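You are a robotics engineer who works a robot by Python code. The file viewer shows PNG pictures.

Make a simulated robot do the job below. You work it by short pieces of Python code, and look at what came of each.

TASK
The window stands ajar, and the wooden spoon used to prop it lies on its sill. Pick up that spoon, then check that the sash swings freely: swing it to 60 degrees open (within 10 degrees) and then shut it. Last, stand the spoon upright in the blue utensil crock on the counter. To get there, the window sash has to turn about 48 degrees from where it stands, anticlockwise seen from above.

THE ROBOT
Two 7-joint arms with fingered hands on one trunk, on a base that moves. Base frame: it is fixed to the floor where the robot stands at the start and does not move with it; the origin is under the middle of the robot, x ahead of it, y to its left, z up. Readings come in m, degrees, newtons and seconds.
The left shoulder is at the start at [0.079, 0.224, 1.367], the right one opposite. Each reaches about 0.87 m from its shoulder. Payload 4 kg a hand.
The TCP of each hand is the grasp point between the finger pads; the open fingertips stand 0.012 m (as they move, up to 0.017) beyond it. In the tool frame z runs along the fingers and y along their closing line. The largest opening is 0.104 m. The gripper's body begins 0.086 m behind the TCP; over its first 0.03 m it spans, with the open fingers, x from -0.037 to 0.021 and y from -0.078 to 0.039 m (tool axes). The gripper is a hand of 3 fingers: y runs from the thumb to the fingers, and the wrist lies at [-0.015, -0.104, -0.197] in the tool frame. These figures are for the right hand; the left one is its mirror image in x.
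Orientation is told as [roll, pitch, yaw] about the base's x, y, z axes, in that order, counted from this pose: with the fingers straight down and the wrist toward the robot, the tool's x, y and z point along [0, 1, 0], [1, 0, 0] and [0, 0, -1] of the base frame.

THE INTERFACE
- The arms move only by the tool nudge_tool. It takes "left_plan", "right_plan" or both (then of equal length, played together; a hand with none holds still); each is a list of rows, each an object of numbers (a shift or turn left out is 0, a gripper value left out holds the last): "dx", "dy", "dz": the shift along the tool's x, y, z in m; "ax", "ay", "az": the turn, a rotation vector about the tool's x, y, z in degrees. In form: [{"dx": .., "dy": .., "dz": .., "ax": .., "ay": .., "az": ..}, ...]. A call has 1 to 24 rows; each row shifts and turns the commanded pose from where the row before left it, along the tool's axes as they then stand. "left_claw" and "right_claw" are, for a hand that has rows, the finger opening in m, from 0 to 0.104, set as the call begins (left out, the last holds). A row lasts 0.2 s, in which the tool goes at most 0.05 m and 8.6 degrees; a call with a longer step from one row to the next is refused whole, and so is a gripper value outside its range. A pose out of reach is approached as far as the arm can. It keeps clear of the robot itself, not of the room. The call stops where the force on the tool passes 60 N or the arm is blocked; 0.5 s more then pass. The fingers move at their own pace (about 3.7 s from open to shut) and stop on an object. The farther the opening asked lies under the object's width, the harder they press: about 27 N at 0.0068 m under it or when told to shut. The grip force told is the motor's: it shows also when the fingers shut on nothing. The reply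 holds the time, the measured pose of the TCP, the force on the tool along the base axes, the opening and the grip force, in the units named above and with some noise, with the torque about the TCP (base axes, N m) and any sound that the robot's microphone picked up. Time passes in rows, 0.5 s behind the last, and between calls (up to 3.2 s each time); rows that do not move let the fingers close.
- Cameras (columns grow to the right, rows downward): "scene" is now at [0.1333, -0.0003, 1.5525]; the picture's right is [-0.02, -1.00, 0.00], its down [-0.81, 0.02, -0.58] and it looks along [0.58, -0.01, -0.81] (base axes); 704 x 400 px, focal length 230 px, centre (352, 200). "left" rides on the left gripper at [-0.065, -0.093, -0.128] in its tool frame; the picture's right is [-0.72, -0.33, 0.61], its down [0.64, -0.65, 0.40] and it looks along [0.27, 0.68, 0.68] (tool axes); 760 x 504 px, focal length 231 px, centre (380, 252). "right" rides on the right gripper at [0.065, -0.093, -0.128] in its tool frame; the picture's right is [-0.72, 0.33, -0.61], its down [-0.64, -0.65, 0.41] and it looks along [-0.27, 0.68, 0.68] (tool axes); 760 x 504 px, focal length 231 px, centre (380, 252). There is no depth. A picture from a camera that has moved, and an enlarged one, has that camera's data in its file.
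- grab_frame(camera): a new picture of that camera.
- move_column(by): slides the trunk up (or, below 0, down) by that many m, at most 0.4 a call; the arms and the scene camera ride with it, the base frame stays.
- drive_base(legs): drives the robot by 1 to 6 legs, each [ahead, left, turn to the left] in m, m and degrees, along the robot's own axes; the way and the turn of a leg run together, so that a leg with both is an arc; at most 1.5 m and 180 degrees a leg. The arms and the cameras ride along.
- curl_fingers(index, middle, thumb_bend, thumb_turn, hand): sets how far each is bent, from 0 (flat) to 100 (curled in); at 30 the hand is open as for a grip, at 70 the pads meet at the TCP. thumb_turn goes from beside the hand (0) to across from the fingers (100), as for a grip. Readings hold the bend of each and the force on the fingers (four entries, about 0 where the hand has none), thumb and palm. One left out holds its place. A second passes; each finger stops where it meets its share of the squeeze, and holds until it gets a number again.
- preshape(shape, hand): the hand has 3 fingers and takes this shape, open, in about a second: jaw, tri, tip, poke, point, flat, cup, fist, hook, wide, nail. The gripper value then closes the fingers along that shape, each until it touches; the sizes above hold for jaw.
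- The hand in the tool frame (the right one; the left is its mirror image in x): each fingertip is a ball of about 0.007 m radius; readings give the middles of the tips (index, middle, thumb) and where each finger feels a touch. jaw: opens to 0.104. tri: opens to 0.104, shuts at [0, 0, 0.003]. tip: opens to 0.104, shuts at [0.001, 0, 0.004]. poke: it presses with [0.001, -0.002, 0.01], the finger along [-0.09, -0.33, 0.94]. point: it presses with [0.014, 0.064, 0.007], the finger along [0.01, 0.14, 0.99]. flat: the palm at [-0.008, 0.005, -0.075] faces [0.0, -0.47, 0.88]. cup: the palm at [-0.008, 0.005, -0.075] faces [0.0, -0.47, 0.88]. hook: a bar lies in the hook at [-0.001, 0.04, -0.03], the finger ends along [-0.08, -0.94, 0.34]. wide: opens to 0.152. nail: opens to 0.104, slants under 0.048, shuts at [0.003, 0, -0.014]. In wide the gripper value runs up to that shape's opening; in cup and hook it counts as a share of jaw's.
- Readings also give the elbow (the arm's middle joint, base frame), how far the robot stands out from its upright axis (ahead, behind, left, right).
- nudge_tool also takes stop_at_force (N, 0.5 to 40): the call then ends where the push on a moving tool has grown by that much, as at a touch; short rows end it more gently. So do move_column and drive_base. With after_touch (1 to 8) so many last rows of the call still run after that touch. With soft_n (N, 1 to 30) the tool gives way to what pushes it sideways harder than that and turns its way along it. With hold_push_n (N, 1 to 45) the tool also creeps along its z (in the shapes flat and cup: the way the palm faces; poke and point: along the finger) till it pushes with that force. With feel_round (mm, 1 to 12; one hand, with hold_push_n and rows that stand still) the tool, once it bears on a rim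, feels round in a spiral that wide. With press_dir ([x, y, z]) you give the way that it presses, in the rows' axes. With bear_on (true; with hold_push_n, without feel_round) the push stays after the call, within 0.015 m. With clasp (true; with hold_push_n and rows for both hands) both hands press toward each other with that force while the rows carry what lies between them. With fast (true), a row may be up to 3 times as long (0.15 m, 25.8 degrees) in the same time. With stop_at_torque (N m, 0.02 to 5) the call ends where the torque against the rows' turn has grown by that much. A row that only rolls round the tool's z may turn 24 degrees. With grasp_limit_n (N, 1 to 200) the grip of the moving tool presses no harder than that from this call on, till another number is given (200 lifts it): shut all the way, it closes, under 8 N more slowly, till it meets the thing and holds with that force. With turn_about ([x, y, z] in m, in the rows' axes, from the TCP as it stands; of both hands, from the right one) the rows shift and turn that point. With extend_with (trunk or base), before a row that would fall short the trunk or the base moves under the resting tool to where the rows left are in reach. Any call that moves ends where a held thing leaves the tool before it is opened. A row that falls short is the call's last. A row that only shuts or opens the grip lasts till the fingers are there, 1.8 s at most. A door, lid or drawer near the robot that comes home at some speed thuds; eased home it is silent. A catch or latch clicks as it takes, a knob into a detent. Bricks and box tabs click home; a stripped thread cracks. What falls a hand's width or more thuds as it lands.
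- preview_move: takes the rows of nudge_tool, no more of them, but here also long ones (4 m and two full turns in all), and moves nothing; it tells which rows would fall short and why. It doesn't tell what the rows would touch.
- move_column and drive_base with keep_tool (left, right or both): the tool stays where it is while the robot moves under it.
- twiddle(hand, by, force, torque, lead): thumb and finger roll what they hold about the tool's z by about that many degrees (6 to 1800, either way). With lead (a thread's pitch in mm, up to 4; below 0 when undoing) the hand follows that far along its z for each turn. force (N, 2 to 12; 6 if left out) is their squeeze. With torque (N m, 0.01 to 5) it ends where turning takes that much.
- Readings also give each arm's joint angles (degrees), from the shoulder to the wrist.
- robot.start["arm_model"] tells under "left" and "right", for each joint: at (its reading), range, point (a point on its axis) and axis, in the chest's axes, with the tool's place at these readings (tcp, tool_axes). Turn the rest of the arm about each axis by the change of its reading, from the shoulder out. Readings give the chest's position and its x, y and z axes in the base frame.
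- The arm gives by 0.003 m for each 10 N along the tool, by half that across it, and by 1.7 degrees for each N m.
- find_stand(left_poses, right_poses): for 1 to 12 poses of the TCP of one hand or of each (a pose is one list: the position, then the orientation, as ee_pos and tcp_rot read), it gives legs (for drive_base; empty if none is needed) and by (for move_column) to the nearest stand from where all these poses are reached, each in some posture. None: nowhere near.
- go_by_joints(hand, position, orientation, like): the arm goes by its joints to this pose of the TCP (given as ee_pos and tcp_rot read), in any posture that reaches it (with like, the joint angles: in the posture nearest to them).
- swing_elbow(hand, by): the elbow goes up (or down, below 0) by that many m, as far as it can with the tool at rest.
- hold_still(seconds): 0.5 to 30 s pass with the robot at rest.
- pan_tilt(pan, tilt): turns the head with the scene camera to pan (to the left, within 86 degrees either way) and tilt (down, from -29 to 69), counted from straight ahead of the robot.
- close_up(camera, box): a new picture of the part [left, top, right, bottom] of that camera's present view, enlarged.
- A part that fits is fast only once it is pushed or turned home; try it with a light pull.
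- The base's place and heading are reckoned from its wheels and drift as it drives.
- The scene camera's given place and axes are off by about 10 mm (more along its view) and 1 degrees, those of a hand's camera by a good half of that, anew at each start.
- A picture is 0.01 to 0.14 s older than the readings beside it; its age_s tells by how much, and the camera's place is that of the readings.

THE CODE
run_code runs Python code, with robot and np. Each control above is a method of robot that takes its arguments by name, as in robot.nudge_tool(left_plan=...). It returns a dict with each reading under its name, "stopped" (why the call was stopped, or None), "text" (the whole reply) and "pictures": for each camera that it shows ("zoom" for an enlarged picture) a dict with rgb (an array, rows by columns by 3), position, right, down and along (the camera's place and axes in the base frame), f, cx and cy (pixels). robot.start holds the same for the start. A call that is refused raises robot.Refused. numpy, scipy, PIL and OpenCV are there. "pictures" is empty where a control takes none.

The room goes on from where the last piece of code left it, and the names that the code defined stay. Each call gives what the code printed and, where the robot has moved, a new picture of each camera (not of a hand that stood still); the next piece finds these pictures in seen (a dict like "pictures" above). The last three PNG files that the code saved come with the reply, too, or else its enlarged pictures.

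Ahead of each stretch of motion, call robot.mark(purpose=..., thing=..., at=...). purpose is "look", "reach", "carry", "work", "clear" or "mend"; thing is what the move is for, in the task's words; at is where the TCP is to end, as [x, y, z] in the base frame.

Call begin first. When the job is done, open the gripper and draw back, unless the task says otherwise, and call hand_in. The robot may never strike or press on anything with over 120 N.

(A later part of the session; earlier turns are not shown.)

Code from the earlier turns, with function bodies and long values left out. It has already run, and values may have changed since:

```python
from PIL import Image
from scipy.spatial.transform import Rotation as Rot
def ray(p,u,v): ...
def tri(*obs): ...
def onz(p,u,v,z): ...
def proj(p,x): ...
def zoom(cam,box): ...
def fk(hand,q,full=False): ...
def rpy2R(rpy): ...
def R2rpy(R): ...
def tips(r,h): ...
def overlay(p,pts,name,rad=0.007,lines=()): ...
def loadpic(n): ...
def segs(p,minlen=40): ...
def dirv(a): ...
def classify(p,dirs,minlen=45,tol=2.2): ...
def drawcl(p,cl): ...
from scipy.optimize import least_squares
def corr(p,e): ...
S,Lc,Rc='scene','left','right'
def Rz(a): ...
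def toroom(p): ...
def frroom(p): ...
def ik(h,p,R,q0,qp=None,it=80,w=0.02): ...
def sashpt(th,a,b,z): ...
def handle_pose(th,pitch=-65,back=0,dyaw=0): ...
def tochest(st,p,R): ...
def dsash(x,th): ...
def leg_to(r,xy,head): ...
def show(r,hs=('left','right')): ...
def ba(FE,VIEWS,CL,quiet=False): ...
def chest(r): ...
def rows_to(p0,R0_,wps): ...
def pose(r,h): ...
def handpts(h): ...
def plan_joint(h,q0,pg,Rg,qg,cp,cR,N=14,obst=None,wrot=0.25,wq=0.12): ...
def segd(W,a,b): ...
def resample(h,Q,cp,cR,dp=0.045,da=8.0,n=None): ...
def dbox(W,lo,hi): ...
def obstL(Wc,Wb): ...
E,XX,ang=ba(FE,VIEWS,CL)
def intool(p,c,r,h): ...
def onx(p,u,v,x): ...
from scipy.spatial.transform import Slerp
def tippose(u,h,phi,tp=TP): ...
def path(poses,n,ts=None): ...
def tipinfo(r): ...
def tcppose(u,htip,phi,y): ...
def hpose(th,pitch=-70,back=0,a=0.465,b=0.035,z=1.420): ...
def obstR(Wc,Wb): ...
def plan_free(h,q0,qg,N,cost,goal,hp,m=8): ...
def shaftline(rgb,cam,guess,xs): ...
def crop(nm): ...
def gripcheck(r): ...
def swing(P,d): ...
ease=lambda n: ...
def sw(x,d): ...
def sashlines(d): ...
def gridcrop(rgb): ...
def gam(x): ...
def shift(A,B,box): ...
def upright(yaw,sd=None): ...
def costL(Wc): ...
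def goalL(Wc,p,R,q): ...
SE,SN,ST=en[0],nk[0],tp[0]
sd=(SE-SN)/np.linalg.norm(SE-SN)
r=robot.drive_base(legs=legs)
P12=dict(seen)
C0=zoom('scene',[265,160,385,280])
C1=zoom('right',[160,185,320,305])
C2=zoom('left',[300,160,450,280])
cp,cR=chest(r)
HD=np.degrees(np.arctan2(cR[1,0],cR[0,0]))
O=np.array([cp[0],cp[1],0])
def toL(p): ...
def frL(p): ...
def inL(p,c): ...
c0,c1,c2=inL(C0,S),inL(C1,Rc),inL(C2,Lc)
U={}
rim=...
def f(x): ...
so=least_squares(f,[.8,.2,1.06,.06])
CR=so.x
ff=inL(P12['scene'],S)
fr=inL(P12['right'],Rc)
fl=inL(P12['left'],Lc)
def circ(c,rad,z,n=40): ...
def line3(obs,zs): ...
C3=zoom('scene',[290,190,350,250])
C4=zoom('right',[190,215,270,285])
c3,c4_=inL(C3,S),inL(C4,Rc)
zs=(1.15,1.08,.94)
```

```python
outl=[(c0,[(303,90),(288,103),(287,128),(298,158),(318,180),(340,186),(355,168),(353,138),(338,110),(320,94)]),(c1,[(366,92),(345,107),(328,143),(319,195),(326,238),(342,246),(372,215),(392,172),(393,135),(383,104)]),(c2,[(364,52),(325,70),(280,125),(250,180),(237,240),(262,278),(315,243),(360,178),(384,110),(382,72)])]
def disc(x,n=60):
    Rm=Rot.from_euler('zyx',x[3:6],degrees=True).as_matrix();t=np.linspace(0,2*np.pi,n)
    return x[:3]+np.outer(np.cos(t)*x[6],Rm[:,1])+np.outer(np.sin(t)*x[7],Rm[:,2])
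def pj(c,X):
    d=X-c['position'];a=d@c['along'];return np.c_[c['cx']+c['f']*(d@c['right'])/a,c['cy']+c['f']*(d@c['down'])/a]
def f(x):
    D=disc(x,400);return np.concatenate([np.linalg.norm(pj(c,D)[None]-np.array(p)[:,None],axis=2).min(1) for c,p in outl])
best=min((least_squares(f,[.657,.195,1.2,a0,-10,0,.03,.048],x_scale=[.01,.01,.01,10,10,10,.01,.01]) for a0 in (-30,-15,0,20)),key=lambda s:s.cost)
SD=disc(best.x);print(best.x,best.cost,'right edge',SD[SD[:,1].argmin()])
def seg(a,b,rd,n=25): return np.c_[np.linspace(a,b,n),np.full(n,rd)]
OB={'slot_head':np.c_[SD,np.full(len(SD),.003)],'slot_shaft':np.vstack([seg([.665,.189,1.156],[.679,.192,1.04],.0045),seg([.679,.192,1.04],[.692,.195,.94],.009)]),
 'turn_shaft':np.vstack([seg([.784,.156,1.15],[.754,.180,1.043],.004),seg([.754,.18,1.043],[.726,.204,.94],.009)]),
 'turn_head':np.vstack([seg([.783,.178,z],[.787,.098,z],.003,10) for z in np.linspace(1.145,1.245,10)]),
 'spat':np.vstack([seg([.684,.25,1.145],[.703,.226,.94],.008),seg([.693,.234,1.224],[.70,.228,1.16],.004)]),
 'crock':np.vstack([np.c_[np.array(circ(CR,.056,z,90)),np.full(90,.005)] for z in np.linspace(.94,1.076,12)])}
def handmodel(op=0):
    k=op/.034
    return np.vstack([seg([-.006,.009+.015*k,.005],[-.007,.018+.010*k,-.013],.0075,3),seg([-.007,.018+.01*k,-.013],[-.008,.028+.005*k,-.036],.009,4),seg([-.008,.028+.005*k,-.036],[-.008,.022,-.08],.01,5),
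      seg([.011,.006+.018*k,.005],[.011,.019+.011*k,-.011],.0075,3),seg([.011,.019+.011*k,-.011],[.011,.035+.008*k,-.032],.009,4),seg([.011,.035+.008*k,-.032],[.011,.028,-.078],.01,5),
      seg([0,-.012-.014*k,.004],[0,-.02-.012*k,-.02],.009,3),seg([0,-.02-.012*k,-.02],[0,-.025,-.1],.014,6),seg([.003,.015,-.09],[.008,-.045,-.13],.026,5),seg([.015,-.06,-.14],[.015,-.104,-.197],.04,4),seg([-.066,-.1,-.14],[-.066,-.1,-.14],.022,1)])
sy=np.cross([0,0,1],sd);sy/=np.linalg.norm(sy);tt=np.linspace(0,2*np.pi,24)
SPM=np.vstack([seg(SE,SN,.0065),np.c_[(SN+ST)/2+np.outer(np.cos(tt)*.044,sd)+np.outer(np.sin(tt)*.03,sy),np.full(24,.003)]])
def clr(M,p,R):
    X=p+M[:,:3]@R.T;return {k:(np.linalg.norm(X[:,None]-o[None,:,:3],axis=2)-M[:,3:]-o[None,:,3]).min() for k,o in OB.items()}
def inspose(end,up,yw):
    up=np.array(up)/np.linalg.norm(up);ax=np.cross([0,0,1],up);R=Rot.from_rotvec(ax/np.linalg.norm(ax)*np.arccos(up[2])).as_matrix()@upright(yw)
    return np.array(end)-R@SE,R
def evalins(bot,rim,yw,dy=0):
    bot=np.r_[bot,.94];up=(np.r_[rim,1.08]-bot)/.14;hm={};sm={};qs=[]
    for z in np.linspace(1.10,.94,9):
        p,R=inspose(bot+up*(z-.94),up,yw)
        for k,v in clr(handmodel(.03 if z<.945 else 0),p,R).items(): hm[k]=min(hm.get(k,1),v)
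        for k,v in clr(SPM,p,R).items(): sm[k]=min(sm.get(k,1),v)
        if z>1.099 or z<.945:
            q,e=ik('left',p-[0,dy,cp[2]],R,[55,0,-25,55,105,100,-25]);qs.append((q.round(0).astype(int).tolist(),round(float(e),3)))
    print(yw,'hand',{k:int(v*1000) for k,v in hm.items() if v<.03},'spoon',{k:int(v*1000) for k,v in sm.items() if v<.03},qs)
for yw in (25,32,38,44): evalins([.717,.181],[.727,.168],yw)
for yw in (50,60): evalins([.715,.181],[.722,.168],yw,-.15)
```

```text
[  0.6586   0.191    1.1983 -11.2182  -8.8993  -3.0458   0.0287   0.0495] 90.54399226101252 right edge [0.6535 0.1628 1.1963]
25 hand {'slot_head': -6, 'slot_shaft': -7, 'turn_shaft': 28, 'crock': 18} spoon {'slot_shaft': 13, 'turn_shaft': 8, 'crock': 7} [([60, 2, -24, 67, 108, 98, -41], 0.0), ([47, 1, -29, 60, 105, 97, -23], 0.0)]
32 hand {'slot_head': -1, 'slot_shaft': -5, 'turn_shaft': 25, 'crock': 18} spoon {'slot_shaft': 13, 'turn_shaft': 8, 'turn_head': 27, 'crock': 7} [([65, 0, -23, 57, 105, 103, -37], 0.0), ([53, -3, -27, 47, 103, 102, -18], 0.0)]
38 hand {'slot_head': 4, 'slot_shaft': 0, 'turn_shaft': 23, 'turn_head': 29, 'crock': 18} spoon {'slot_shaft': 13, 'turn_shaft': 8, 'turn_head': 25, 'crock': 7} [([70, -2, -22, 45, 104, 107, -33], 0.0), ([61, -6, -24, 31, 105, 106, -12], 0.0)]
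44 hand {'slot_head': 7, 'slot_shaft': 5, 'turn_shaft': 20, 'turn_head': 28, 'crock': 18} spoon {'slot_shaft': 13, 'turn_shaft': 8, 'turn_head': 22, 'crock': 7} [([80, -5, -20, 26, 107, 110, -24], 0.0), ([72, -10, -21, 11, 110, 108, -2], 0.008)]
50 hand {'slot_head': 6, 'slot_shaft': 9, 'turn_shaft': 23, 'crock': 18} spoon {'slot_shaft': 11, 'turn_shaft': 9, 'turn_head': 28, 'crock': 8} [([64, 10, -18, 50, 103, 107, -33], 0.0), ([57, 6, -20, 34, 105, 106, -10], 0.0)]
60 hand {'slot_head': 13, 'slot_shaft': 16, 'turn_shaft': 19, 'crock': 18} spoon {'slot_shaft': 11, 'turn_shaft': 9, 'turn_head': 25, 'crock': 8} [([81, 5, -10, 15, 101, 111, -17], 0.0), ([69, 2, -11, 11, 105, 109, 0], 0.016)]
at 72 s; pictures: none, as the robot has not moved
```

```python
def inskeys(x,yw,n=9):
    bot=np.r_[x[0:2],.94];rim=np.r_[x[2:4],1.08];up1=(rim-bot)/.14;up0=np.r_[x[4:6],1];o=[]
    for z in np.linspace(1.10,.94,n):
        k=np.clip((1.08-z)/.14,0,1);up=up0*(1-k)+up1*k;o.append(inspose(rim+up*(z-1.08),up,yw))
    return o
def ev(x,yw,dy=0,dz=0,verbose=False):
    K=inskeys(x,yw);hm={};sm={}
    for i,(p,R) in enumerate(K):
        for k,v in clr(handmodel(.025 if i==8 else 0),p,R).items(): hm[k]=min(hm.get(k,1),v)
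        for k,v in clr(SPM,p,R).items(): sm[k]=min(sm.get(k,1),v)
    if verbose:
        qs=[ik('left',p-[0,dy,cp[2]+dz],R,[55,0,-25,55,105,100,-25]) for p,R in (K[0],K[4],K[-1])]
        print(yw,x,'hand',{k:int(v*1000) for k,v in hm.items() if v<.03},'spoon',{k:int(v*1000) for k,v in sm.items() if v<.03},[(q.round(0).astype(int).tolist(),round(float(e),3)) for q,e in qs])
for yw in (32,36,40):
    ev([.712,.181,.733,.166,.10,-.2],yw,verbose=True)
    ev([.710,.176,.738,.168,.12,-.2],yw,verbose=True)
    ev([.706,.174,.740,.169,.10,-.15],yw,verbose=True)
```

```text
32 [0.712, 0.181, 0.733, 0.166, 0.1, -0.2] hand {'slot_head': 9, 'slot_shaft': 3, 'turn_shaft': 20, 'turn_head': 20, 'crock': 18} spoon {'slot_shaft': 8, 'turn_shaft': 7, 'turn_head': 12, 'crock': 4} [([68, -2, -25, 48, 104, 102, -36], 0.0), ([60, -2, -26, 48, 104, 102, -30], 0.0), ([55, -3, -26, 45, 105, 101, -22], 0.0)]
32 [0.71, 0.176, 0.738, 0.168, 0.12, -0.2] hand {'slot_head': 10, 'slot_shaft': 6, 'turn_shaft': 13, 'turn_head': 11, 'crock': 18} spoon {'slot_shaft': 10, 'turn_shaft': 5, 'turn_head': 0, 'crock': 4} [([69, -2, -25, 45, 105, 101, -35], 0.0), ([62, -2, -25, 46, 105, 101, -30], 0.0), ([56, -3, -24, 45, 107, 101, -24], 0.0)]
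32 [0.706, 0.174, 0.74, 0.169, 0.1, -0.15] hand {'slot_head': 10, 'slot_shaft': 7, 'turn_shaft': 10, 'turn_head': 10, 'crock': 17} spoon {'slot_shaft': 9, 'turn_shaft': 4, 'turn_head': -4, 'crock': 3} [([69, -1, -23, 47, 105, 101, -35], 0.0), ([62, -2, -23, 46, 107, 101, -30], 0.0), ([56, -3, -23, 45, 108, 100, -26], 0.0)]
36 [0.712, 0.181, 0.733, 0.166, 0.1, -0.2] hand {'slot_head': 13, 'slot_shaft': 5, 'turn_shaft': 18, 'turn_head': 19, 'crock': 18} spoon {'slot_shaft': 8, 'turn_shaft': 7, 'turn_head': 10, 'crock': 4} [([72, -4, -25, 38, 103, 104, -32], 0.0), ([65, -4, -25, 39, 104, 105, -26], 0.0), ([60, -6, -24, 34, 105, 104, -17], 0.0)]
36 [0.71, 0.176, 0.738, 0.168, 0.12, -0.2] hand {'slot_head': 14, 'slot_shaft': 8, 'turn_shaft': 11, 'turn_head': 11, 'crock': 18} spoon {'slot_shaft': 10, 'turn_shaft': 5, 'turn_head': 0, 'crock': 4} [([74, -4, -24, 34, 105, 103, -30], 0.0), ([67, -4, -23, 36, 105, 103, -26], 0.0), ([61, -6, -22, 34, 107, 103, -20], 0.0)]
36 [0.706, 0.174, 0.74, 0.169, 0.1, -0.15] hand {'slot_head': 14, 'slot_shaft': 10, 'turn_shaft': 8, 'turn_head': 9, 'crock': 16} spoon {'slot_shaft': 9, 'turn_shaft': 4, 'turn_head': -4, 'crock': 3} [([73, -3, -23, 37, 105, 104, -31], 0.0), ([67, -4, -22, 36, 107, 103, -26], 0.0), ([62, -6, -21, 34, 109, 103, -22], 0.0)]
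40 [0.712, 0.181, 0.733, 0.166, 0.1, -0.2] hand {'slot_head': 15, 'slot_shaft': 8, 'turn_shaft': 17, 'turn_head': 18, 'crock': 18} spoon {'slot_shaft': 8, 'turn_shaft': 7, 'turn_head': 8, 'crock': 4} [([79, -6, -23, 23, 105, 106, -25], 0.0), ([72, -7, -23, 24, 105, 107, -19], 0.0), ([71, -9, -21, 13, 109, 105, -7], 0.001)]
40 [0.71, 0.176, 0.738, 0.168, 0.12, -0.2] hand {'slot_head': 18, 'slot_shaft': 9, 'turn_shaft': 10, 'turn_head': 10, 'crock': 17} spoon {'slot_shaft': 10, 'turn_shaft': 5, 'turn_head': -1, 'crock': 4} [([85, -8, -22, 12, 108, 104, -20], 0.001), ([76, -7, -21, 17, 108, 105, -17], 0.0), ([72, -9, -19, 12, 111, 104, -9], 0.001)]
40 [0.706, 0.174, 0.74, 0.169, 0.1, -0.15] hand {'slot_head': 19, 'slot_shaft': 11, 'turn_shaft': 7, 'turn_head': 9, 'crock': 16} spoon {'slot_shaft': 9, 'turn_shaft': 4, 'turn_head': -4, 'crock': 3} [([81, -6, -21, 21, 107, 105, -23], 0.0), ([76, -7, -20, 18, 109, 104, -17], 0.0), ([73, -9, -18, 13, 112, 103, -12], 0.001)]
at 72 s; pictures: none, as the robot has not moved
```

```python
print('cabinet corner',tri((ff,443,113),(fl,667,183)),'back',tri((ff,420,99),(fl,562,242)))
print('jar lids',tri((fr,297,308),(fl,408,346)),tri((fr,328,343),(fl,474,402),(ff,431,219)))
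def toB(P): return frL(P[0]),Rz(HD)@P[1]
def fromB(P): return toL(P[0]),Rz(-HD)@P[1]
XI=[.711,.180,.732,.166,.08,-.2];YW=36
K=inskeys(XI,YW);p0,R0l=fromB(pose(r,'left'))
Rm=Slerp([0,1],Rot.from_matrix([R0l,K[0][1]]))(.7).as_matrix()
WLl=path([(p0,R0l),(np.array([.665,.07,1.272]),Rm),K[0]],16,ts=np.array([0,10,16.]))
for p,R in WLl[1::2]: print(p.round(3),'end',(p+R@SE).round(3),'top',(p+R@ST).round(3),'cam',(p+R@[-.066,-.1,-.14]).round(3),round(min(clr(np.vstack([SPM,handmodel()]),p,R).values()),3))
print(robot.preview_move(left_plan=rows_to(*pose(r,'left'),[toB(P) for P in WLl+K[1:]]))['text'])
```

```text
cabinet corner (array([ 0.6652, -0.1004,  1.4238]), [0.0003, 0.0003]) back (array([ 0.9847, -0.0923,  1.4211]), [0.0006, 0.0006])
jar lids (array([ 0.8436, -0.0102,  1.0251]), [0.0009, 0.0009]) (array([ 0.8207, -0.1549,  1.0584]), [0.0032, 0.004, 0.005])
[0.531 0.012 1.194] end [0.533 0.017 1.017] top [0.535 0.008 1.318] cam [ 0.369 -0.062  1.24 ] 0.167
[0.568 0.025 1.225] end [0.57  0.036 1.048] top [0.572 0.017 1.349] cam [ 0.418 -0.073  1.267] 0.137
[0.603 0.039 1.249] end [0.604 0.055 1.073] top [0.607 0.028 1.373] cam [ 0.467 -0.08   1.286] 0.112
[0.635 0.054 1.266] end [0.636 0.076 1.09 ] top [0.64  0.04  1.389] cam [ 0.518 -0.084  1.298] 0.086
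[0.665 0.07  1.272] end [0.664 0.097 1.097] top [0.671 0.052 1.394] cam [ 0.568 -0.085  1.298] 0.056
[0.693 0.087 1.273] end [0.69  0.118 1.098] top [0.7   0.067 1.395] cam [ 0.612 -0.077  1.295] 0.03
[0.718 0.105 1.273] end [0.713 0.139 1.099] top [0.727 0.083 1.394] cam [ 0.654 -0.067  1.291] 0.013
[0.742 0.124 1.273] end [0.734 0.162 1.1  ] top [0.752 0.101 1.394] cam [ 0.695 -0.053  1.287] 0.015
every row is in reach
left fingertips at the last pose, as now bent (base frame): [[-1.25, -1.512, 1.124], [-1.247, -1.514, 1.108], [-1.265, -1.506, 1.111]]
at 72 s; pictures: scene
```

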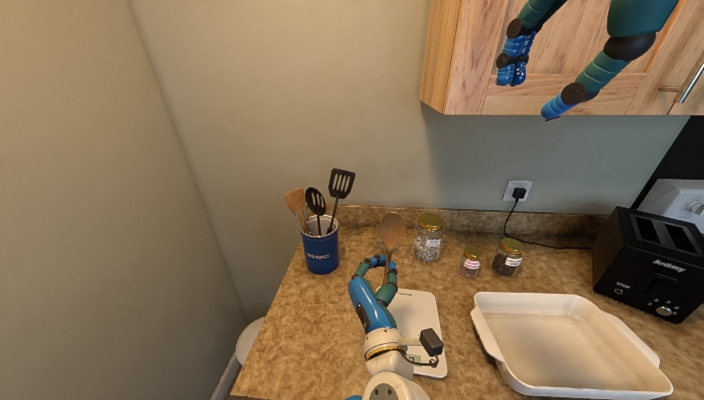

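```python
WLl=path([(p0,R0l),(np.array([.665,.07,1.276]),Rm),(K[0][0]+[0,0,.004],K[0][1])],16,ts=np.array([0,10,16.]))
robot.mark(purpose='carry',thing='wooden spoon',at=[float(v) for v in frL(K[-1][0])])
r=robot.nudge_tool(left_plan=rows_to(*pose(r,'left'),[toB(P) for P in WLl]));show(r,('left',));print(fromB(pose(r,'left'))[0],WLl[-1][0])
def crocklook():
    global D0,D1,D2,d0,d1,d2
    D0=zoom('scene',[255,100,425,280]);D1=zoom('right',[170,130,370,310]);D2=zoom('left',[110,260,470,504])
    d0,d1,d2=inL(D0,S),inL(D1,Rc),inL(D2,Lc);p,R=fromB(pose(r,'left'))
    for c,n in ((d0,'a'),(d1,'b'),(d2,'c')):
        c['rgb']=np.clip(255*(c['rgb']/255.)**.7,0,255).astype(np.uint8);overlay(c,circ(CR,CR[3],CR[2])+[p+R@SE,p+R@SN,U['slot_neck'],U['turn_neck'],U['turn_grip']],n+'.png',rad=.0002)
crocklook()
```

```text
t 76.9 stopped None base [-0.7204, -0.9812, -147.3] chest [-0.7232, -0.9798, 1.263]
left [-1.2819, -1.4831, 1.2774] [-93.8, -22.4, -20.9] F [0.1, -0.2, -0.8] M [0.02, -0.01, 0.0] w 0.0066 g 15.7 ff [6.1, 7.3, 0.1, 0.1, 13.3, 0.0] q [71.6, -1.1, -30.1, 42.7, 108.2, 106.9, -33.0]
left_touch [[-0.0056, 0.0047, 0.003], [0.0101, 0.0026, 0.0053], [0.0012, -0.007, 0.004]]
left joints allow a turn about the tool's z of [140.0, -130.0]
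[0.7432 0.1249 1.2774] [0.7418 0.1245 1.277 ]
at 77 s; pictures: scene, left, a.png, b.png, c.png
```

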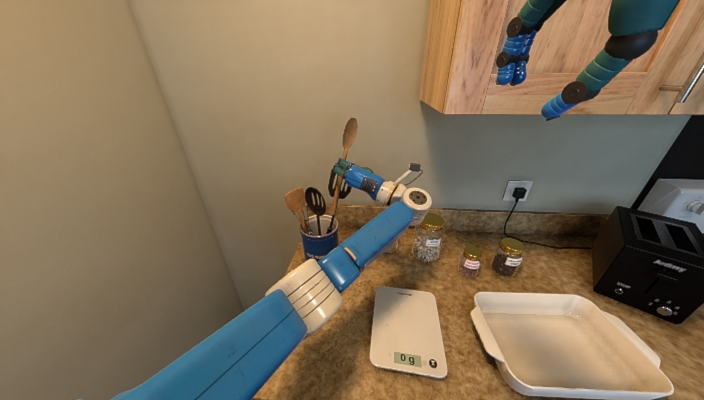

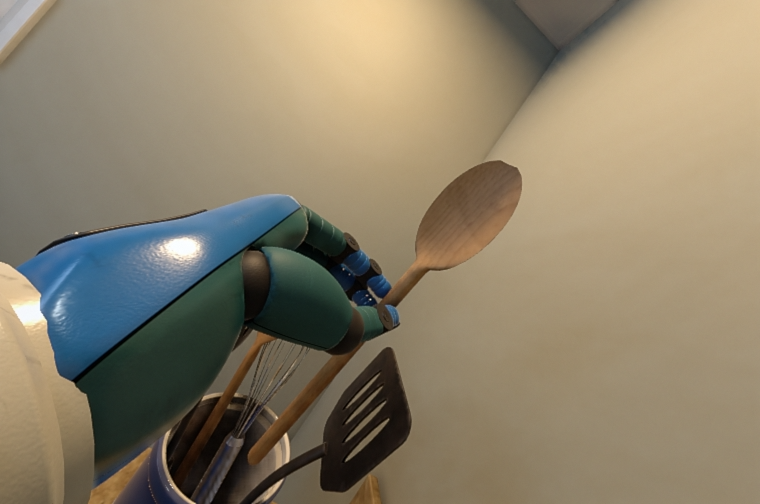

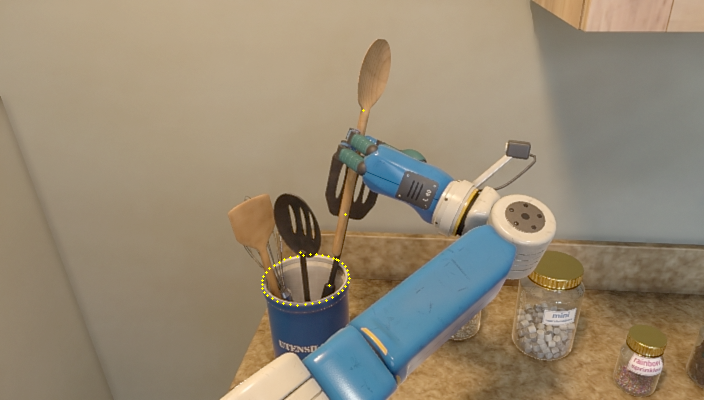

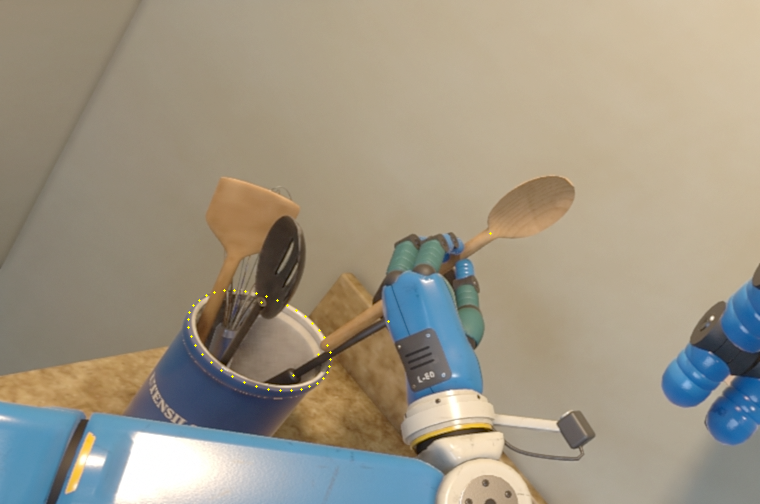

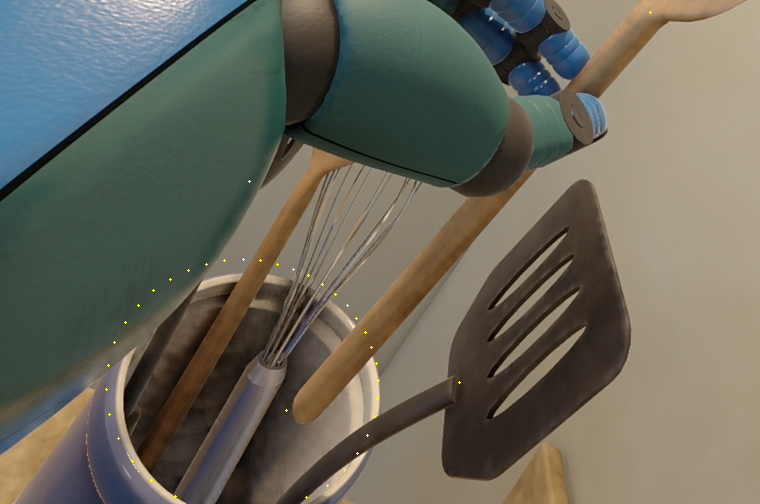

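```python
rim=[(c3,219,256),(c3,477,241),(c3,350,314),(c3,380,167),(c3,270,303),(c3,440,288),(c3,290,180),(c3,450,190),(c4_,176,200),(c4_,540,315),(c4_,420,384),(c4_,270,340),(c4_,470,200),(c4_,505,360),(c4_,195,275),(c4_,520,260),
     (d2,235,274),(d2,200,281),(d2,116,385),(d2,122,445),(d2,155,490),(d2,379,400),(d2,370,360),(d2,335,306),(d2,362,462)]
def f(x): return [np.linalg.norm((lambda o,d:o+d*(x[2]-o[2])/d[2])(*ray(c,u,v))[:2]-x[:2])-x[3] for c,u,v in rim]
so=least_squares(f,CR);CR2=so.x;print('rim',CR,CR2,(so.fun*1000).round(0))
print('end',tri((d2,303,416),(d1,327,343),(d0,337,258)),'neck',tri((d2,655,8),(d1,492,233),(d0,364,108)))
p,R=fromB(pose(r,'left'));print('model end',p+R@SE,p+R@SN)
print('turn neck',tri((c0,394,122),(c1,519,250),(c2,411,371),(d2,455,389)))
print('whisk fer',tri((c3,284,272),(c4_,277,232),(d2,270,364)))
print('slot',line3([(c3,(337,158),(352,305)),(c4_,(362,165),(264,325)),(d2,(178,310),(132,408))],zs))
print('turn',line3([(c3,(468,45),(420,258)),(c4_,(688,212),(450,350)),(d2,(365,438),(290,500))],zs))
print('spat',line3([(c0,(267,174),(290,245)),(c1,(285,154),(238,270)),(d2,(310,183),(148,460))],zs))
print('whisk',line3([(c3,(284,272),(300,305)),(c4_,(277,232),(252,305)),(d2,(270,364),(192,500))],zs))
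D3=zoom('left',[140,380,320,504]);Image.fromarray(gam(D3['rgb'])).save('a.png')
```

```text
rim [0.7187 0.2041 1.0804 0.061 ] [0.7234 0.2056 1.0758 0.0598] [ 1.  2. -0.  2. -2.  2.  2.  1.  3.  0. -4. -1.  1. -4.  2. -1. -2. -1.  0.  1.  1. -0. -2. -2.  1.]
end (array([0.7424, 0.165 , 1.106 ]), [0.0025, 0.0066, 0.0041]) neck (array([0.7523, 0.1198, 1.3166]), [0.0002, 0.0006, 0.0008])
model end [0.7347 0.1624 1.1044] [0.7519 0.1205 1.3141]
turn neck (array([0.7853, 0.1562, 1.1494]), [0.0007, 0.001, 0.001, 0.0019])
whisk fer (array([0.7253, 0.2424, 1.048 ]), [0.0024, 0.0031, 0.0018])
slot [[0.6642 0.188  1.15  ]
 [0.6764 0.1922 1.08  ]
 [0.7007 0.2006 0.94  ]]
turn [[0.777  0.1554 1.15  ]
 [0.7644 0.1719 1.08  ]
 [0.7394 0.2051 0.94  ]]
spat [[0.6839 0.25   1.15  ]
 [0.6913 0.2427 1.08  ]
 [0.7062 0.2281 0.94  ]]
whisk [[0.7155 0.2657 1.15  ]
 [0.7218 0.2495 1.08  ]
 [0.7344 0.2171 0.94  ]]
at 77 s; pictures: a.png
```

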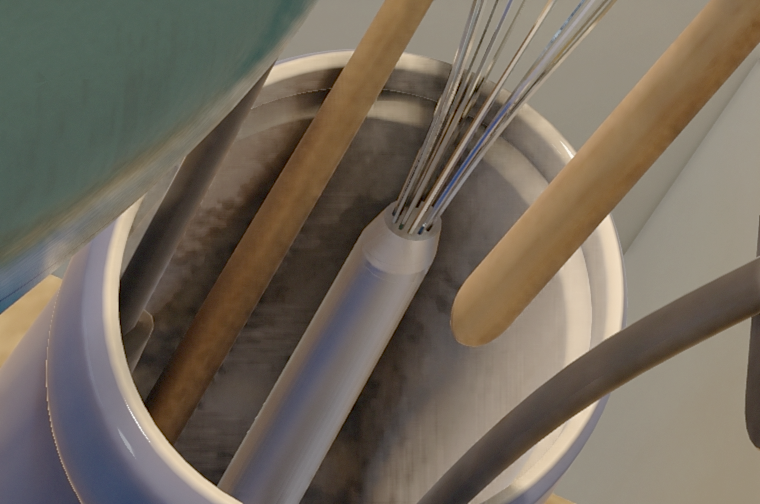

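```python
CR=CR2;p,R=fromB(pose(r,'left'))
o,d=ray(d2,303,416);e0=np.array([.7405,.164,1.1045]);e1=o+d*((e0-o)@d);SE=R.T@(e1-p);sd=(SE-SN)/np.linalg.norm(SE-SN);print(e1,SE)
SPM[:25]=seg(SE,SN,.0065)
OB['crock']=np.vstack([np.c_[np.array(circ(CR,.056,z,90)),np.full(90,.005)] for z in np.linspace(.94,1.072,12)])
OB['slot_shaft']=np.vstack([seg([.665,.189,1.156],[.683,.194,1.04],.0045),seg([.683,.194,1.04],[.70,.20,.94],.009)])
OB['turn_shaft']=np.vstack([seg([.785,.156,1.15],[.767,.165,1.11],.004),seg([.767,.165,1.11],[.756,.181,1.043],.004),seg([.756,.181,1.043],[.737,.205,.94],.009)])
XI=[.716,.180,.732,.168,.07,-.2];ev(XI,YW,verbose=True)
K=inskeys(XI,YW);up=K[-1][1]@(-sd)
WLl=path([(p,R),K[1],K[3],K[5],K[-1],(K[-1][0]-up*.012,K[-1][1])],22)
rows=rows_to(*pose(r,'left'),[toB(P) for P in WLl]);pv=robot.preview_move(left_plan=rows);print(pv['text'])
mc=min(min(clr(np.vstack([SPM,handmodel()]),*P).values()) for P in WLl);print('min clearance',mc)
if pv['text'].startswith('every') and mc>0.003:
    r=robot.nudge_tool(left_plan=rows,stop_at_force=2.5);show(r,('left',));p,R=fromB(pose(r,'left'));print(p,'end',p+R@SE)
    crocklook()
```

```text
[0.7416 0.1635 1.1042] [ 0.1733 -0.0364  0.0103]
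36 [0.716, 0.18, 0.732, 0.168, 0.07, -0.2] hand {'slot_head': 7, 'slot_shaft': 1, 'turn_shaft': 15, 'turn_head': 26, 'crock': 23} spoon {'slot_shaft': 10, 'turn_shaft': 11, 'turn_head': 14, 'crock': 6} [([70, -3, -25, 43, 103, 105, -35], 0.0), ([63, -3, -25, 43, 103, 105, -28], 0.0), ([59, -5, -24, 38, 105, 105, -19], 0.0)]
every row is in reach
left fingertips at the last pose, as now bent (base frame): [[-1.244, -1.512, 1.112], [-1.242, -1.514, 1.095], [-1.26, -1.506, 1.1]]
min clearance 0.0048052498473376585
t 84.6 stopped None base [-0.7204, -0.9812, -147.3] chest [-0.723, -0.9798, 1.2639]
left [-1.2491, -1.5072, 1.105] [-86.7, -19.2, -22.4] F [0.5, 0.9, -0.2] M [-0.01, 0.02, 0.01] w 0.0065 g 15.9 ff [5.7, 7.0, 0.1, 0.0, 13.1, 0.0] q [60.0, -1.6, -36.0, 37.2, 118.3, 108.6, -15.5]
left_touch [[-0.0069, 0.003, 0.0043], [0.0114, 0.0017, 0.0047], [0.0021, -0.0071, 0.0038]]
left joints allow a turn about the tool's z of [160.0, -140.0]
[0.7284 0.1628 1.105 ] end [0.7156 0.1815 0.929 ]
at 85 s; pictures: scene, left, a.png, b.png, c.png
```

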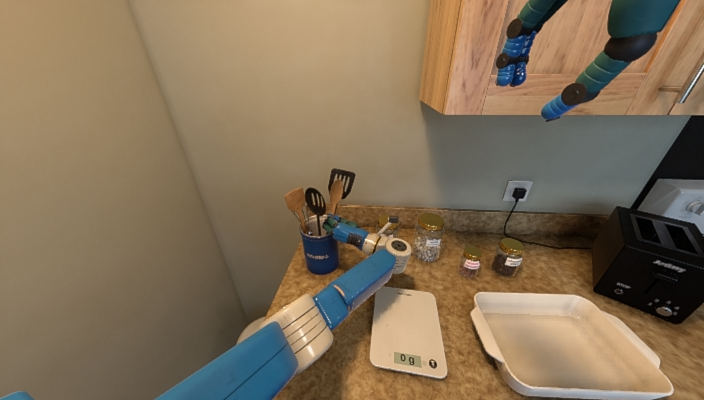

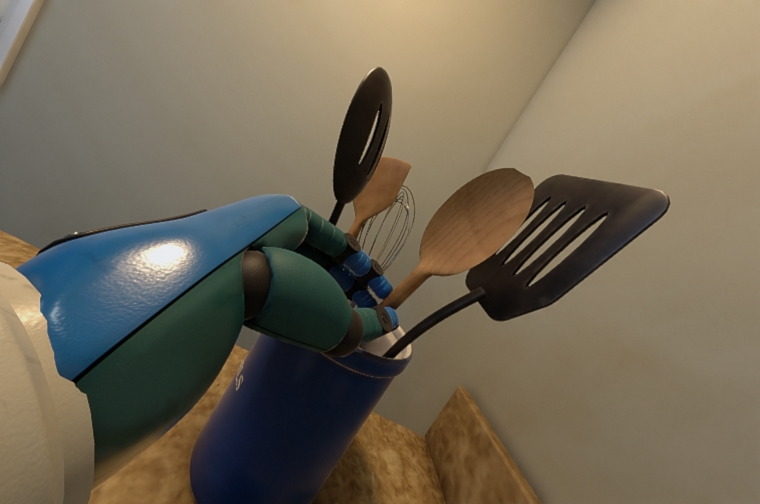

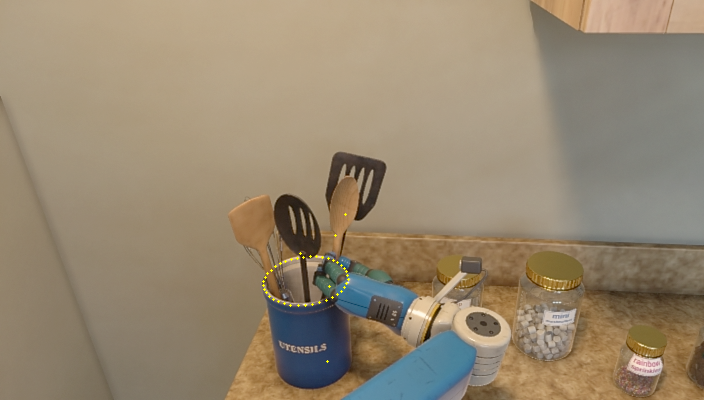

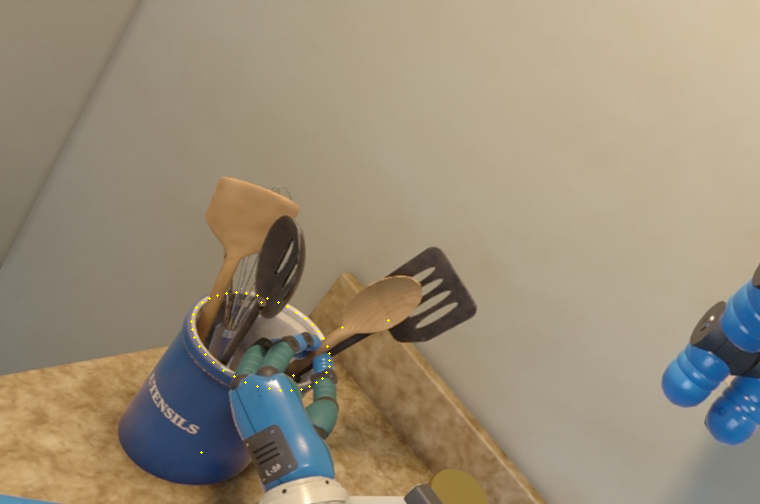

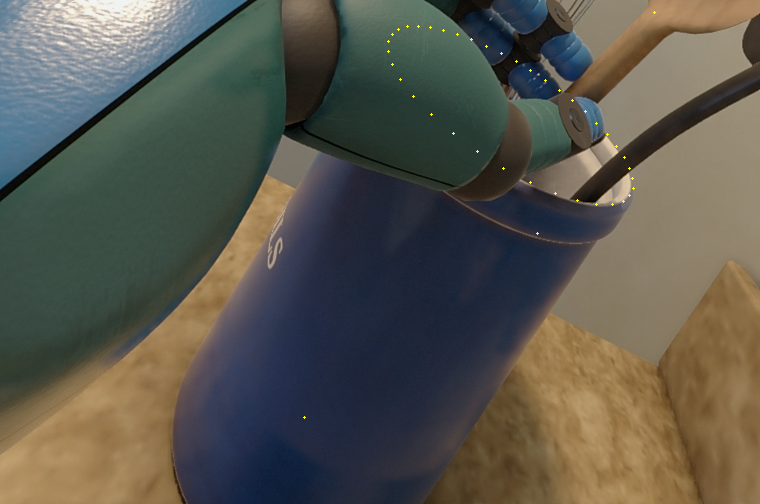

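```python
p,R=pose(r,'left')
RET=frL([.56,.05,1.15])
robot.mark(purpose='clear',thing='wooden spoon',at=[float(v) for v in RET])
r=robot.nudge_tool(left_plan=[{'dy':-.0005},{'dy':-.001},{'dy':-.0015},{'dy':-.002}],left_claw=0.034);show(r,('left',))
D0=zoom('scene',[275,160,395,280]);D1=zoom('right',[180,190,320,310]);D2=zoom('left',[300,150,580,400])
```

```text
t 86.5 stopped None base [-0.7204, -0.9812, -147.3] chest [-0.723, -0.9796, 1.2636]
left [-1.2541, -1.5067, 1.1009] [-86.8, -19.3, -22.3] F [0.6, 0.1, -0.3] M [0.02, 0.01, 0.02] w 0.0342 g 0.1 ff [0.0, 0.1, 0.1, 0.0, 0.0, 0.0] q [62.3, -2.1, -39.0, 33.0, 122.6, 108.8, -13.0]
left joints allow a turn about the tool's z of [160.0, -160.0]
at 87 s; pictures: scene, left, 144_zoom.png, 145_zoom.png, 146_zoom.png
```

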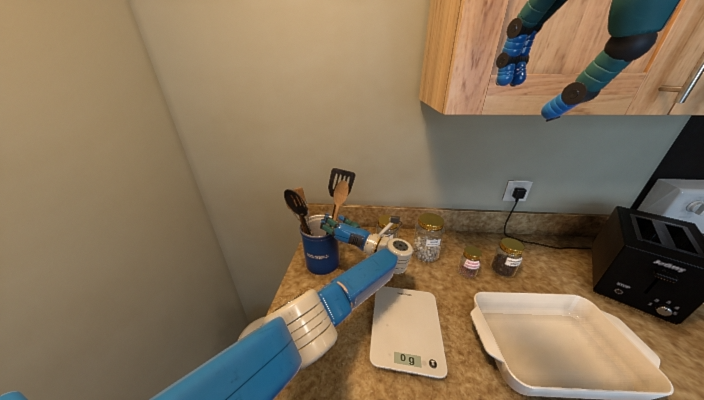

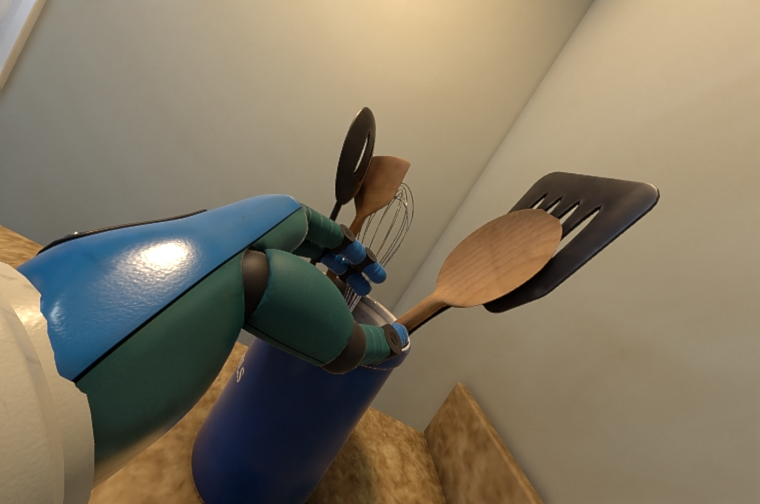

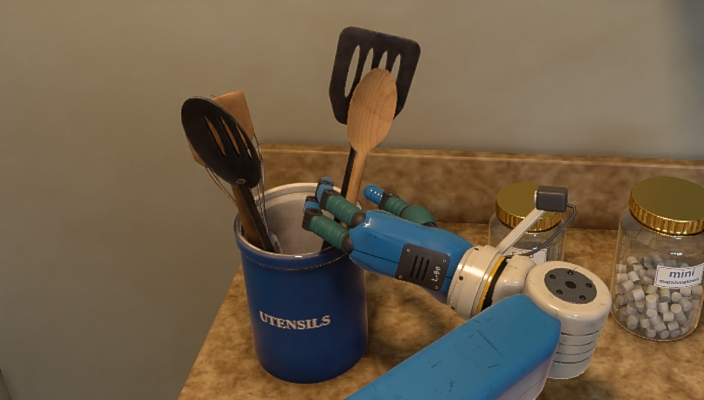

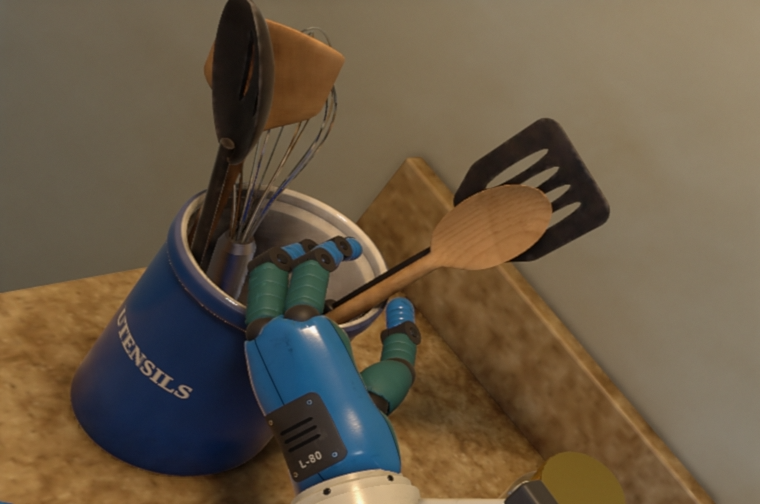

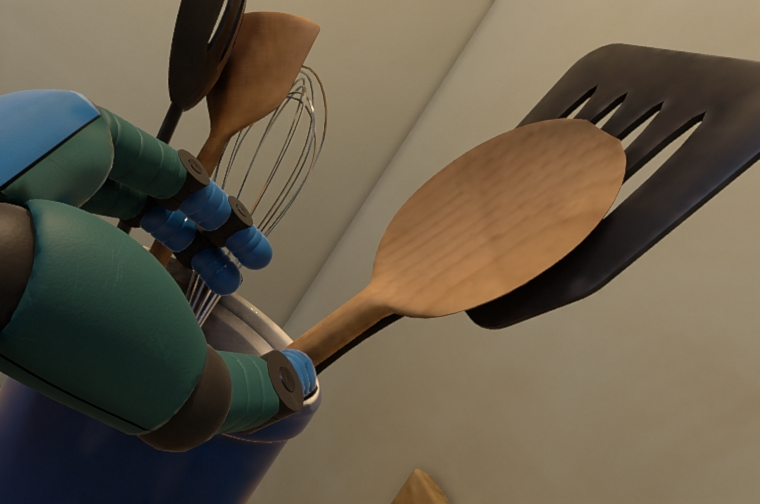

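```python
F0=zoom('scene',[270,180,340,245]);F1=zoom('right',[180,175,270,265]);F2=zoom('left',[300,95,430,275])
for k,n in ((F0,'a'),(F1,'b'),(F2,'c')): Image.fromarray(gam(k['rgb'])).save(n+'.png')
d0,d1,d2=inL(D0,S),inL(D1,Rc),inL(D2,Lc)
print('slot neck',tri((d0,238,182),(d1,227,143),(d2,180,100)),U['slot_neck'])
print('wood neck',tri((d0,361,152),(d1,435,259),(d2,382,297)),'tip',tri((d0,380,69),(d1,548,200),(d2,610,134)))
print('turn neck',tri((d1,474,221),(d0,360,121)))
```

```text
slot neck (array([0.6608, 0.2355, 1.1529]), [0.0015, 0.0016, 0.0031]) [0.6668 0.1904 1.1562]
wood neck (array([0.763 , 0.1526, 1.1283]), [0.0015, 0.0008, 0.001]) tip (array([0.7858, 0.1338, 1.2068]), [0.0009, 0.0011, 0.0003])
turn neck (array([0.7742, 0.1547, 1.1593]), [0.0022, 0.0022])
at 87 s; pictures: a.png, b.png, c.png
```

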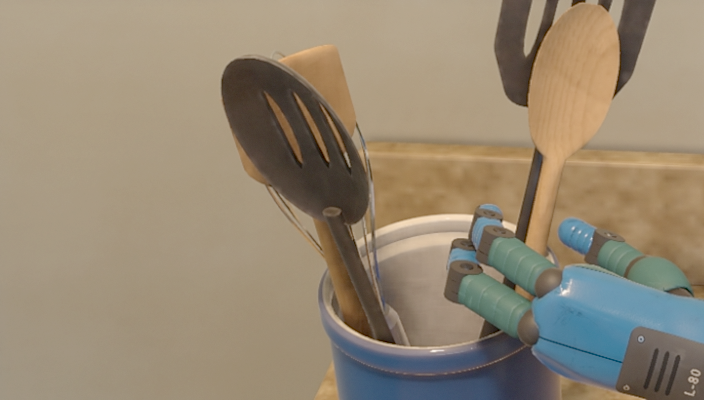

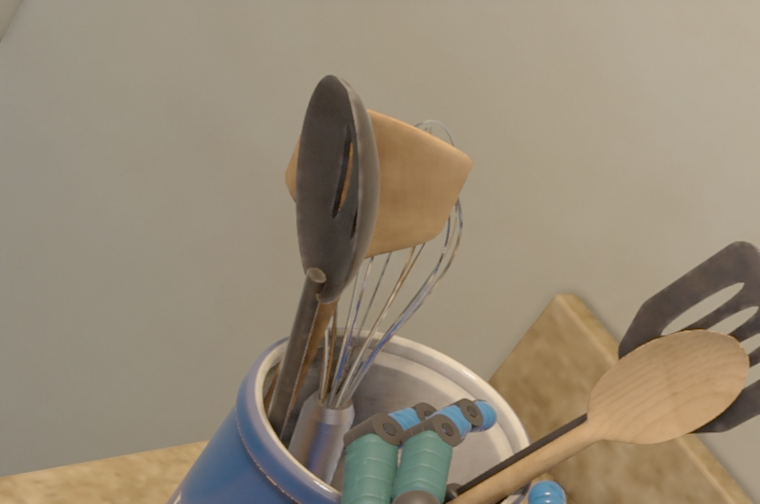

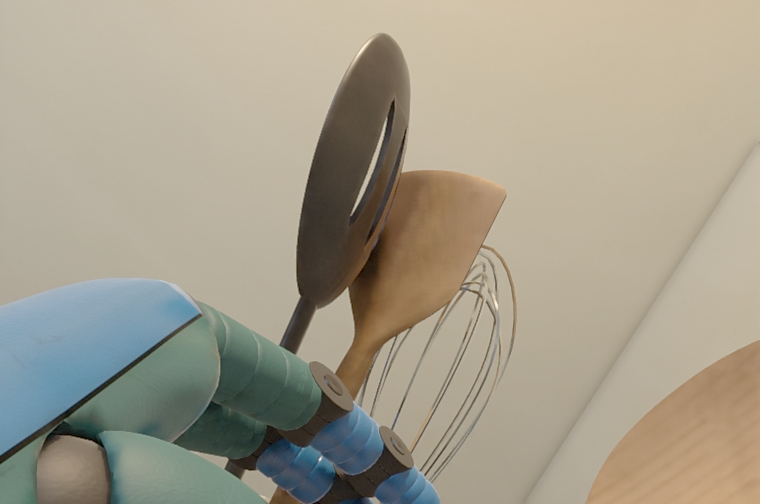

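```python
f0,f1,f2=inL(F0,S),inL(F1,Rc),inL(F2,Lc)
old=best.x.copy()
outl=[(f0,[(240,57),(222,80),(226,125),(255,172),(300,208),(350,224),(369,195),(355,145),(315,92),(275,62)]),(f1,[(330,75),(308,105),(298,160),(297,225),(305,275),(330,302),(358,272),(378,205),(377,140),(356,95)]),(f2,[(382,33),(350,70),(320,140),(300,220),(299,280),(320,305),(365,260),(398,190),(410,110),(403,55)])]
def f(x):
    D=disc(x,400);return np.concatenate([np.linalg.norm(pj(c,D)[None]-np.array(p)[:,None],axis=2).min(1) for c,p in outl])
b2=min((least_squares(f,[.65,.25,1.19,a0,-12,-15,.03,.048],x_scale=[.01,.01,.01,10,10,10,.01,.01]) for a0 in (-30,-15,0,20)),key=lambda s:s.cost)
print(old,b2.x,b2.cost)
Ra,Rb=[Rot.from_euler('zyx',x[3:6],degrees=True) for x in (old,b2.x)];print('turn',np.degrees((Rb*Ra.inv()).magnitude()))
zz=(1.155,1.12,1.09,1.05,.93)
La=line3([(c3,(337,158),(352,305)),(c4_,(362,165),(264,325))],zz);Lb=line3([(f0,(332,213),(387,343)),(f1,(316,275),(276,428)),(f2,(308,303),(233,470))],zz)
print(La,Lb,np.linalg.norm(La-Lb,axis=1))
n_w,t_w=np.array([0.763,0.1526,1.1283]),np.array([0.7858,0.1338,1.2068]);u=(t_w-n_w)/np.linalg.norm(t_w-n_w);print('wood tilt',np.degrees(np.arccos(u[2])),'end',n_w-u*.217)
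p,R=fromB(pose(r,'left'));print('shaft in tool',[(R.T@(n_w-u*k-p)).round(3) for k in (0,.02,.04,.06)])
```

```text
[  0.6586   0.191    1.1983 -11.2182  -8.8993  -3.0458   0.0287   0.0495] [  0.6513   0.241    1.1956 -17.7953 -10.5933  -7.3265   0.0378   0.0477] 213.30400927981364
turn 7.409115262785255
[[0.6627 0.1873 1.155 ]
 [0.6681 0.1891 1.12  ]
 [0.6728 0.1906 1.09  ]
 [0.6791 0.1926 1.05  ]
 [0.6979 0.1987 0.93  ]] [[0.6588 0.2316 1.155 ]
 [0.6641 0.2256 1.12  ]
 [0.6686 0.2205 1.09  ]
 [0.6747 0.2137 1.05  ]
 [0.6928 0.1932 0.93  ]] [0.0445 0.0368 0.0302 0.0215 0.0075]
wood tilt 20.628838000260185 end [0.704  0.2012 0.9252]
shaft in tool [array([-0.035, -0.013,  0.019]), array([-0.015, -0.013,  0.018]), array([ 0.005, -0.013,  0.017]), array([ 0.025, -0.012,  0.017])]
at 87 s; pictures: none, as the robot has not moved
```

```python
p,R=fromB(pose(r,'left'))
WLl=path([(p,R),(p-R[:,2]*.05+[0,0,.012],R),(np.array([.56,.05,1.15]),Rz(-25)@R)],11,ts=np.array([0,4,11.]))
rows=rows_to(*pose(r,'left'),[toB(P) for P in WLl]);pv=robot.preview_move(left_plan=rows);print(pv['text'])
if pv['text'].startswith('every'):
    r=robot.nudge_tool(left_plan=rows);show(r,('left',))
    G0=zoom('scene',[265,160,385,280]);G1=zoom('right',[160,185,320,305]);G2=zoom('left',[280,130,520,380])
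```

```text
every row is in reach
left fingertips at the last pose, as now bent (base frame): [[-1.156, -1.338, 1.165], [-1.152, -1.342, 1.149], [-1.185, -1.305, 1.144]]
t 89.4 stopped None base [-0.7204, -0.9812, -147.3] chest [-0.7228, -0.98, 1.2632]
left [-1.1657, -1.3211, 1.1503] [-86.4, -18.9, -47.3] F [-0.2, -0.2, -0.4] M [0.01, -0.03, -0.02] w 0.0342 g 0.1 ff [0.0, 0.0, 0.0, 0.0, 0.0, 0.1] q [30.1, -0.4, -48.3, 101.0, 96.7, 105.6, -48.5]
left joints allow a turn about the tool's z of [160.0, -20.0]
at 89 s; pictures: scene, left, 153_zoom.png, 154_zoom.png, 155_zoom.png
```

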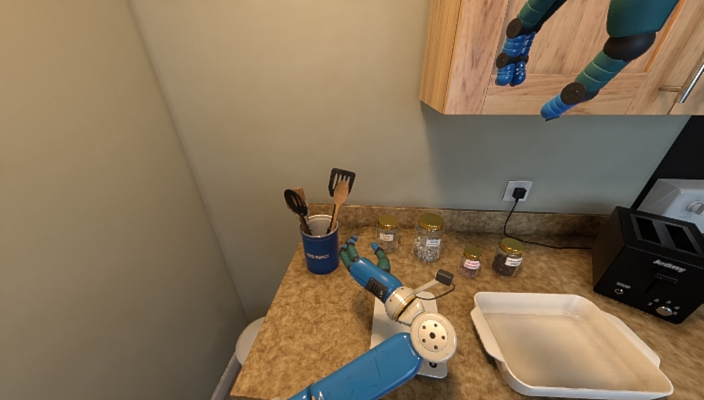

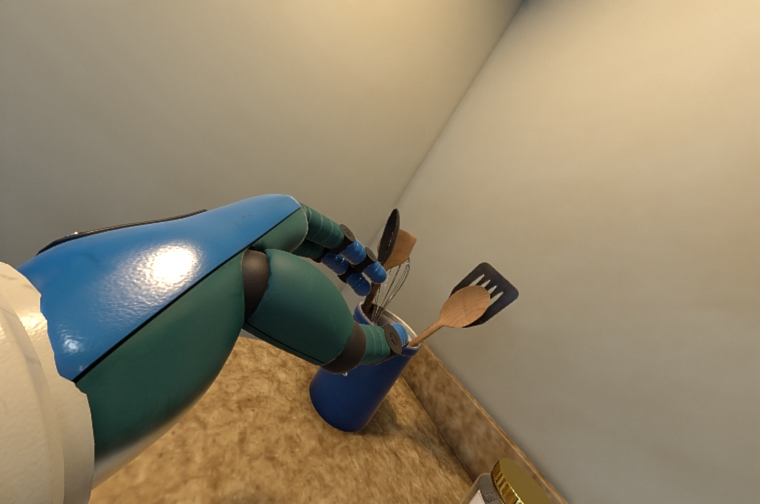

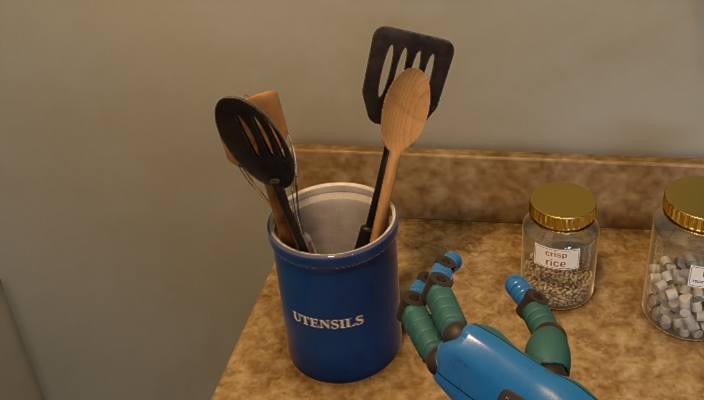

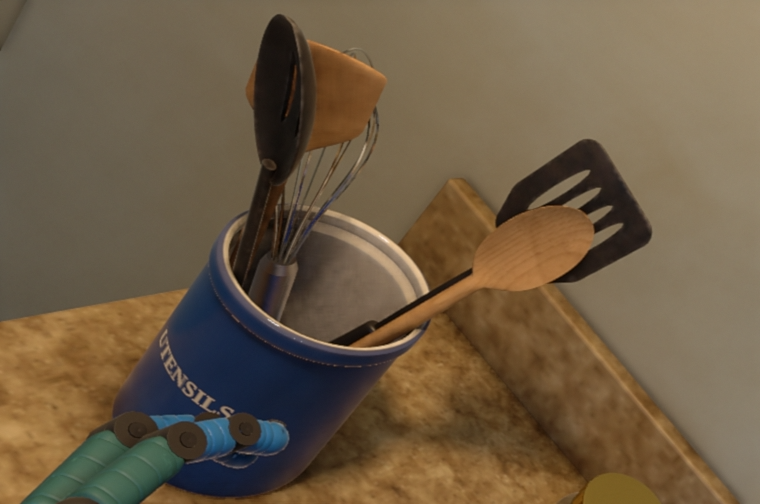

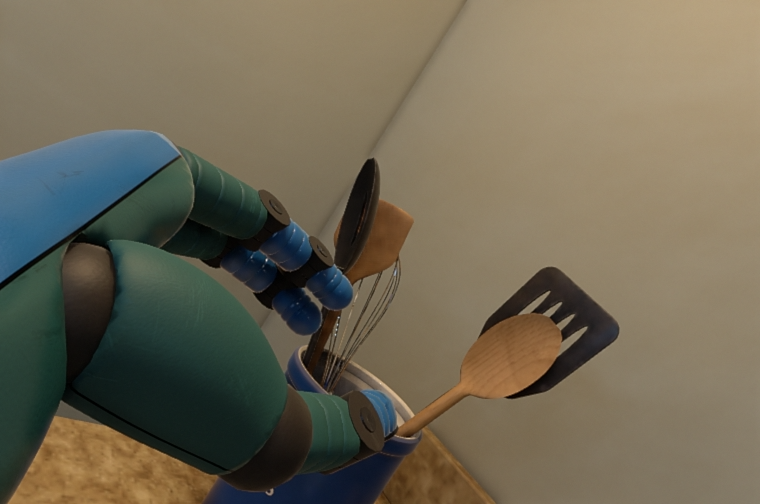

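Request:
hand_in()

```text
Handed in.
```

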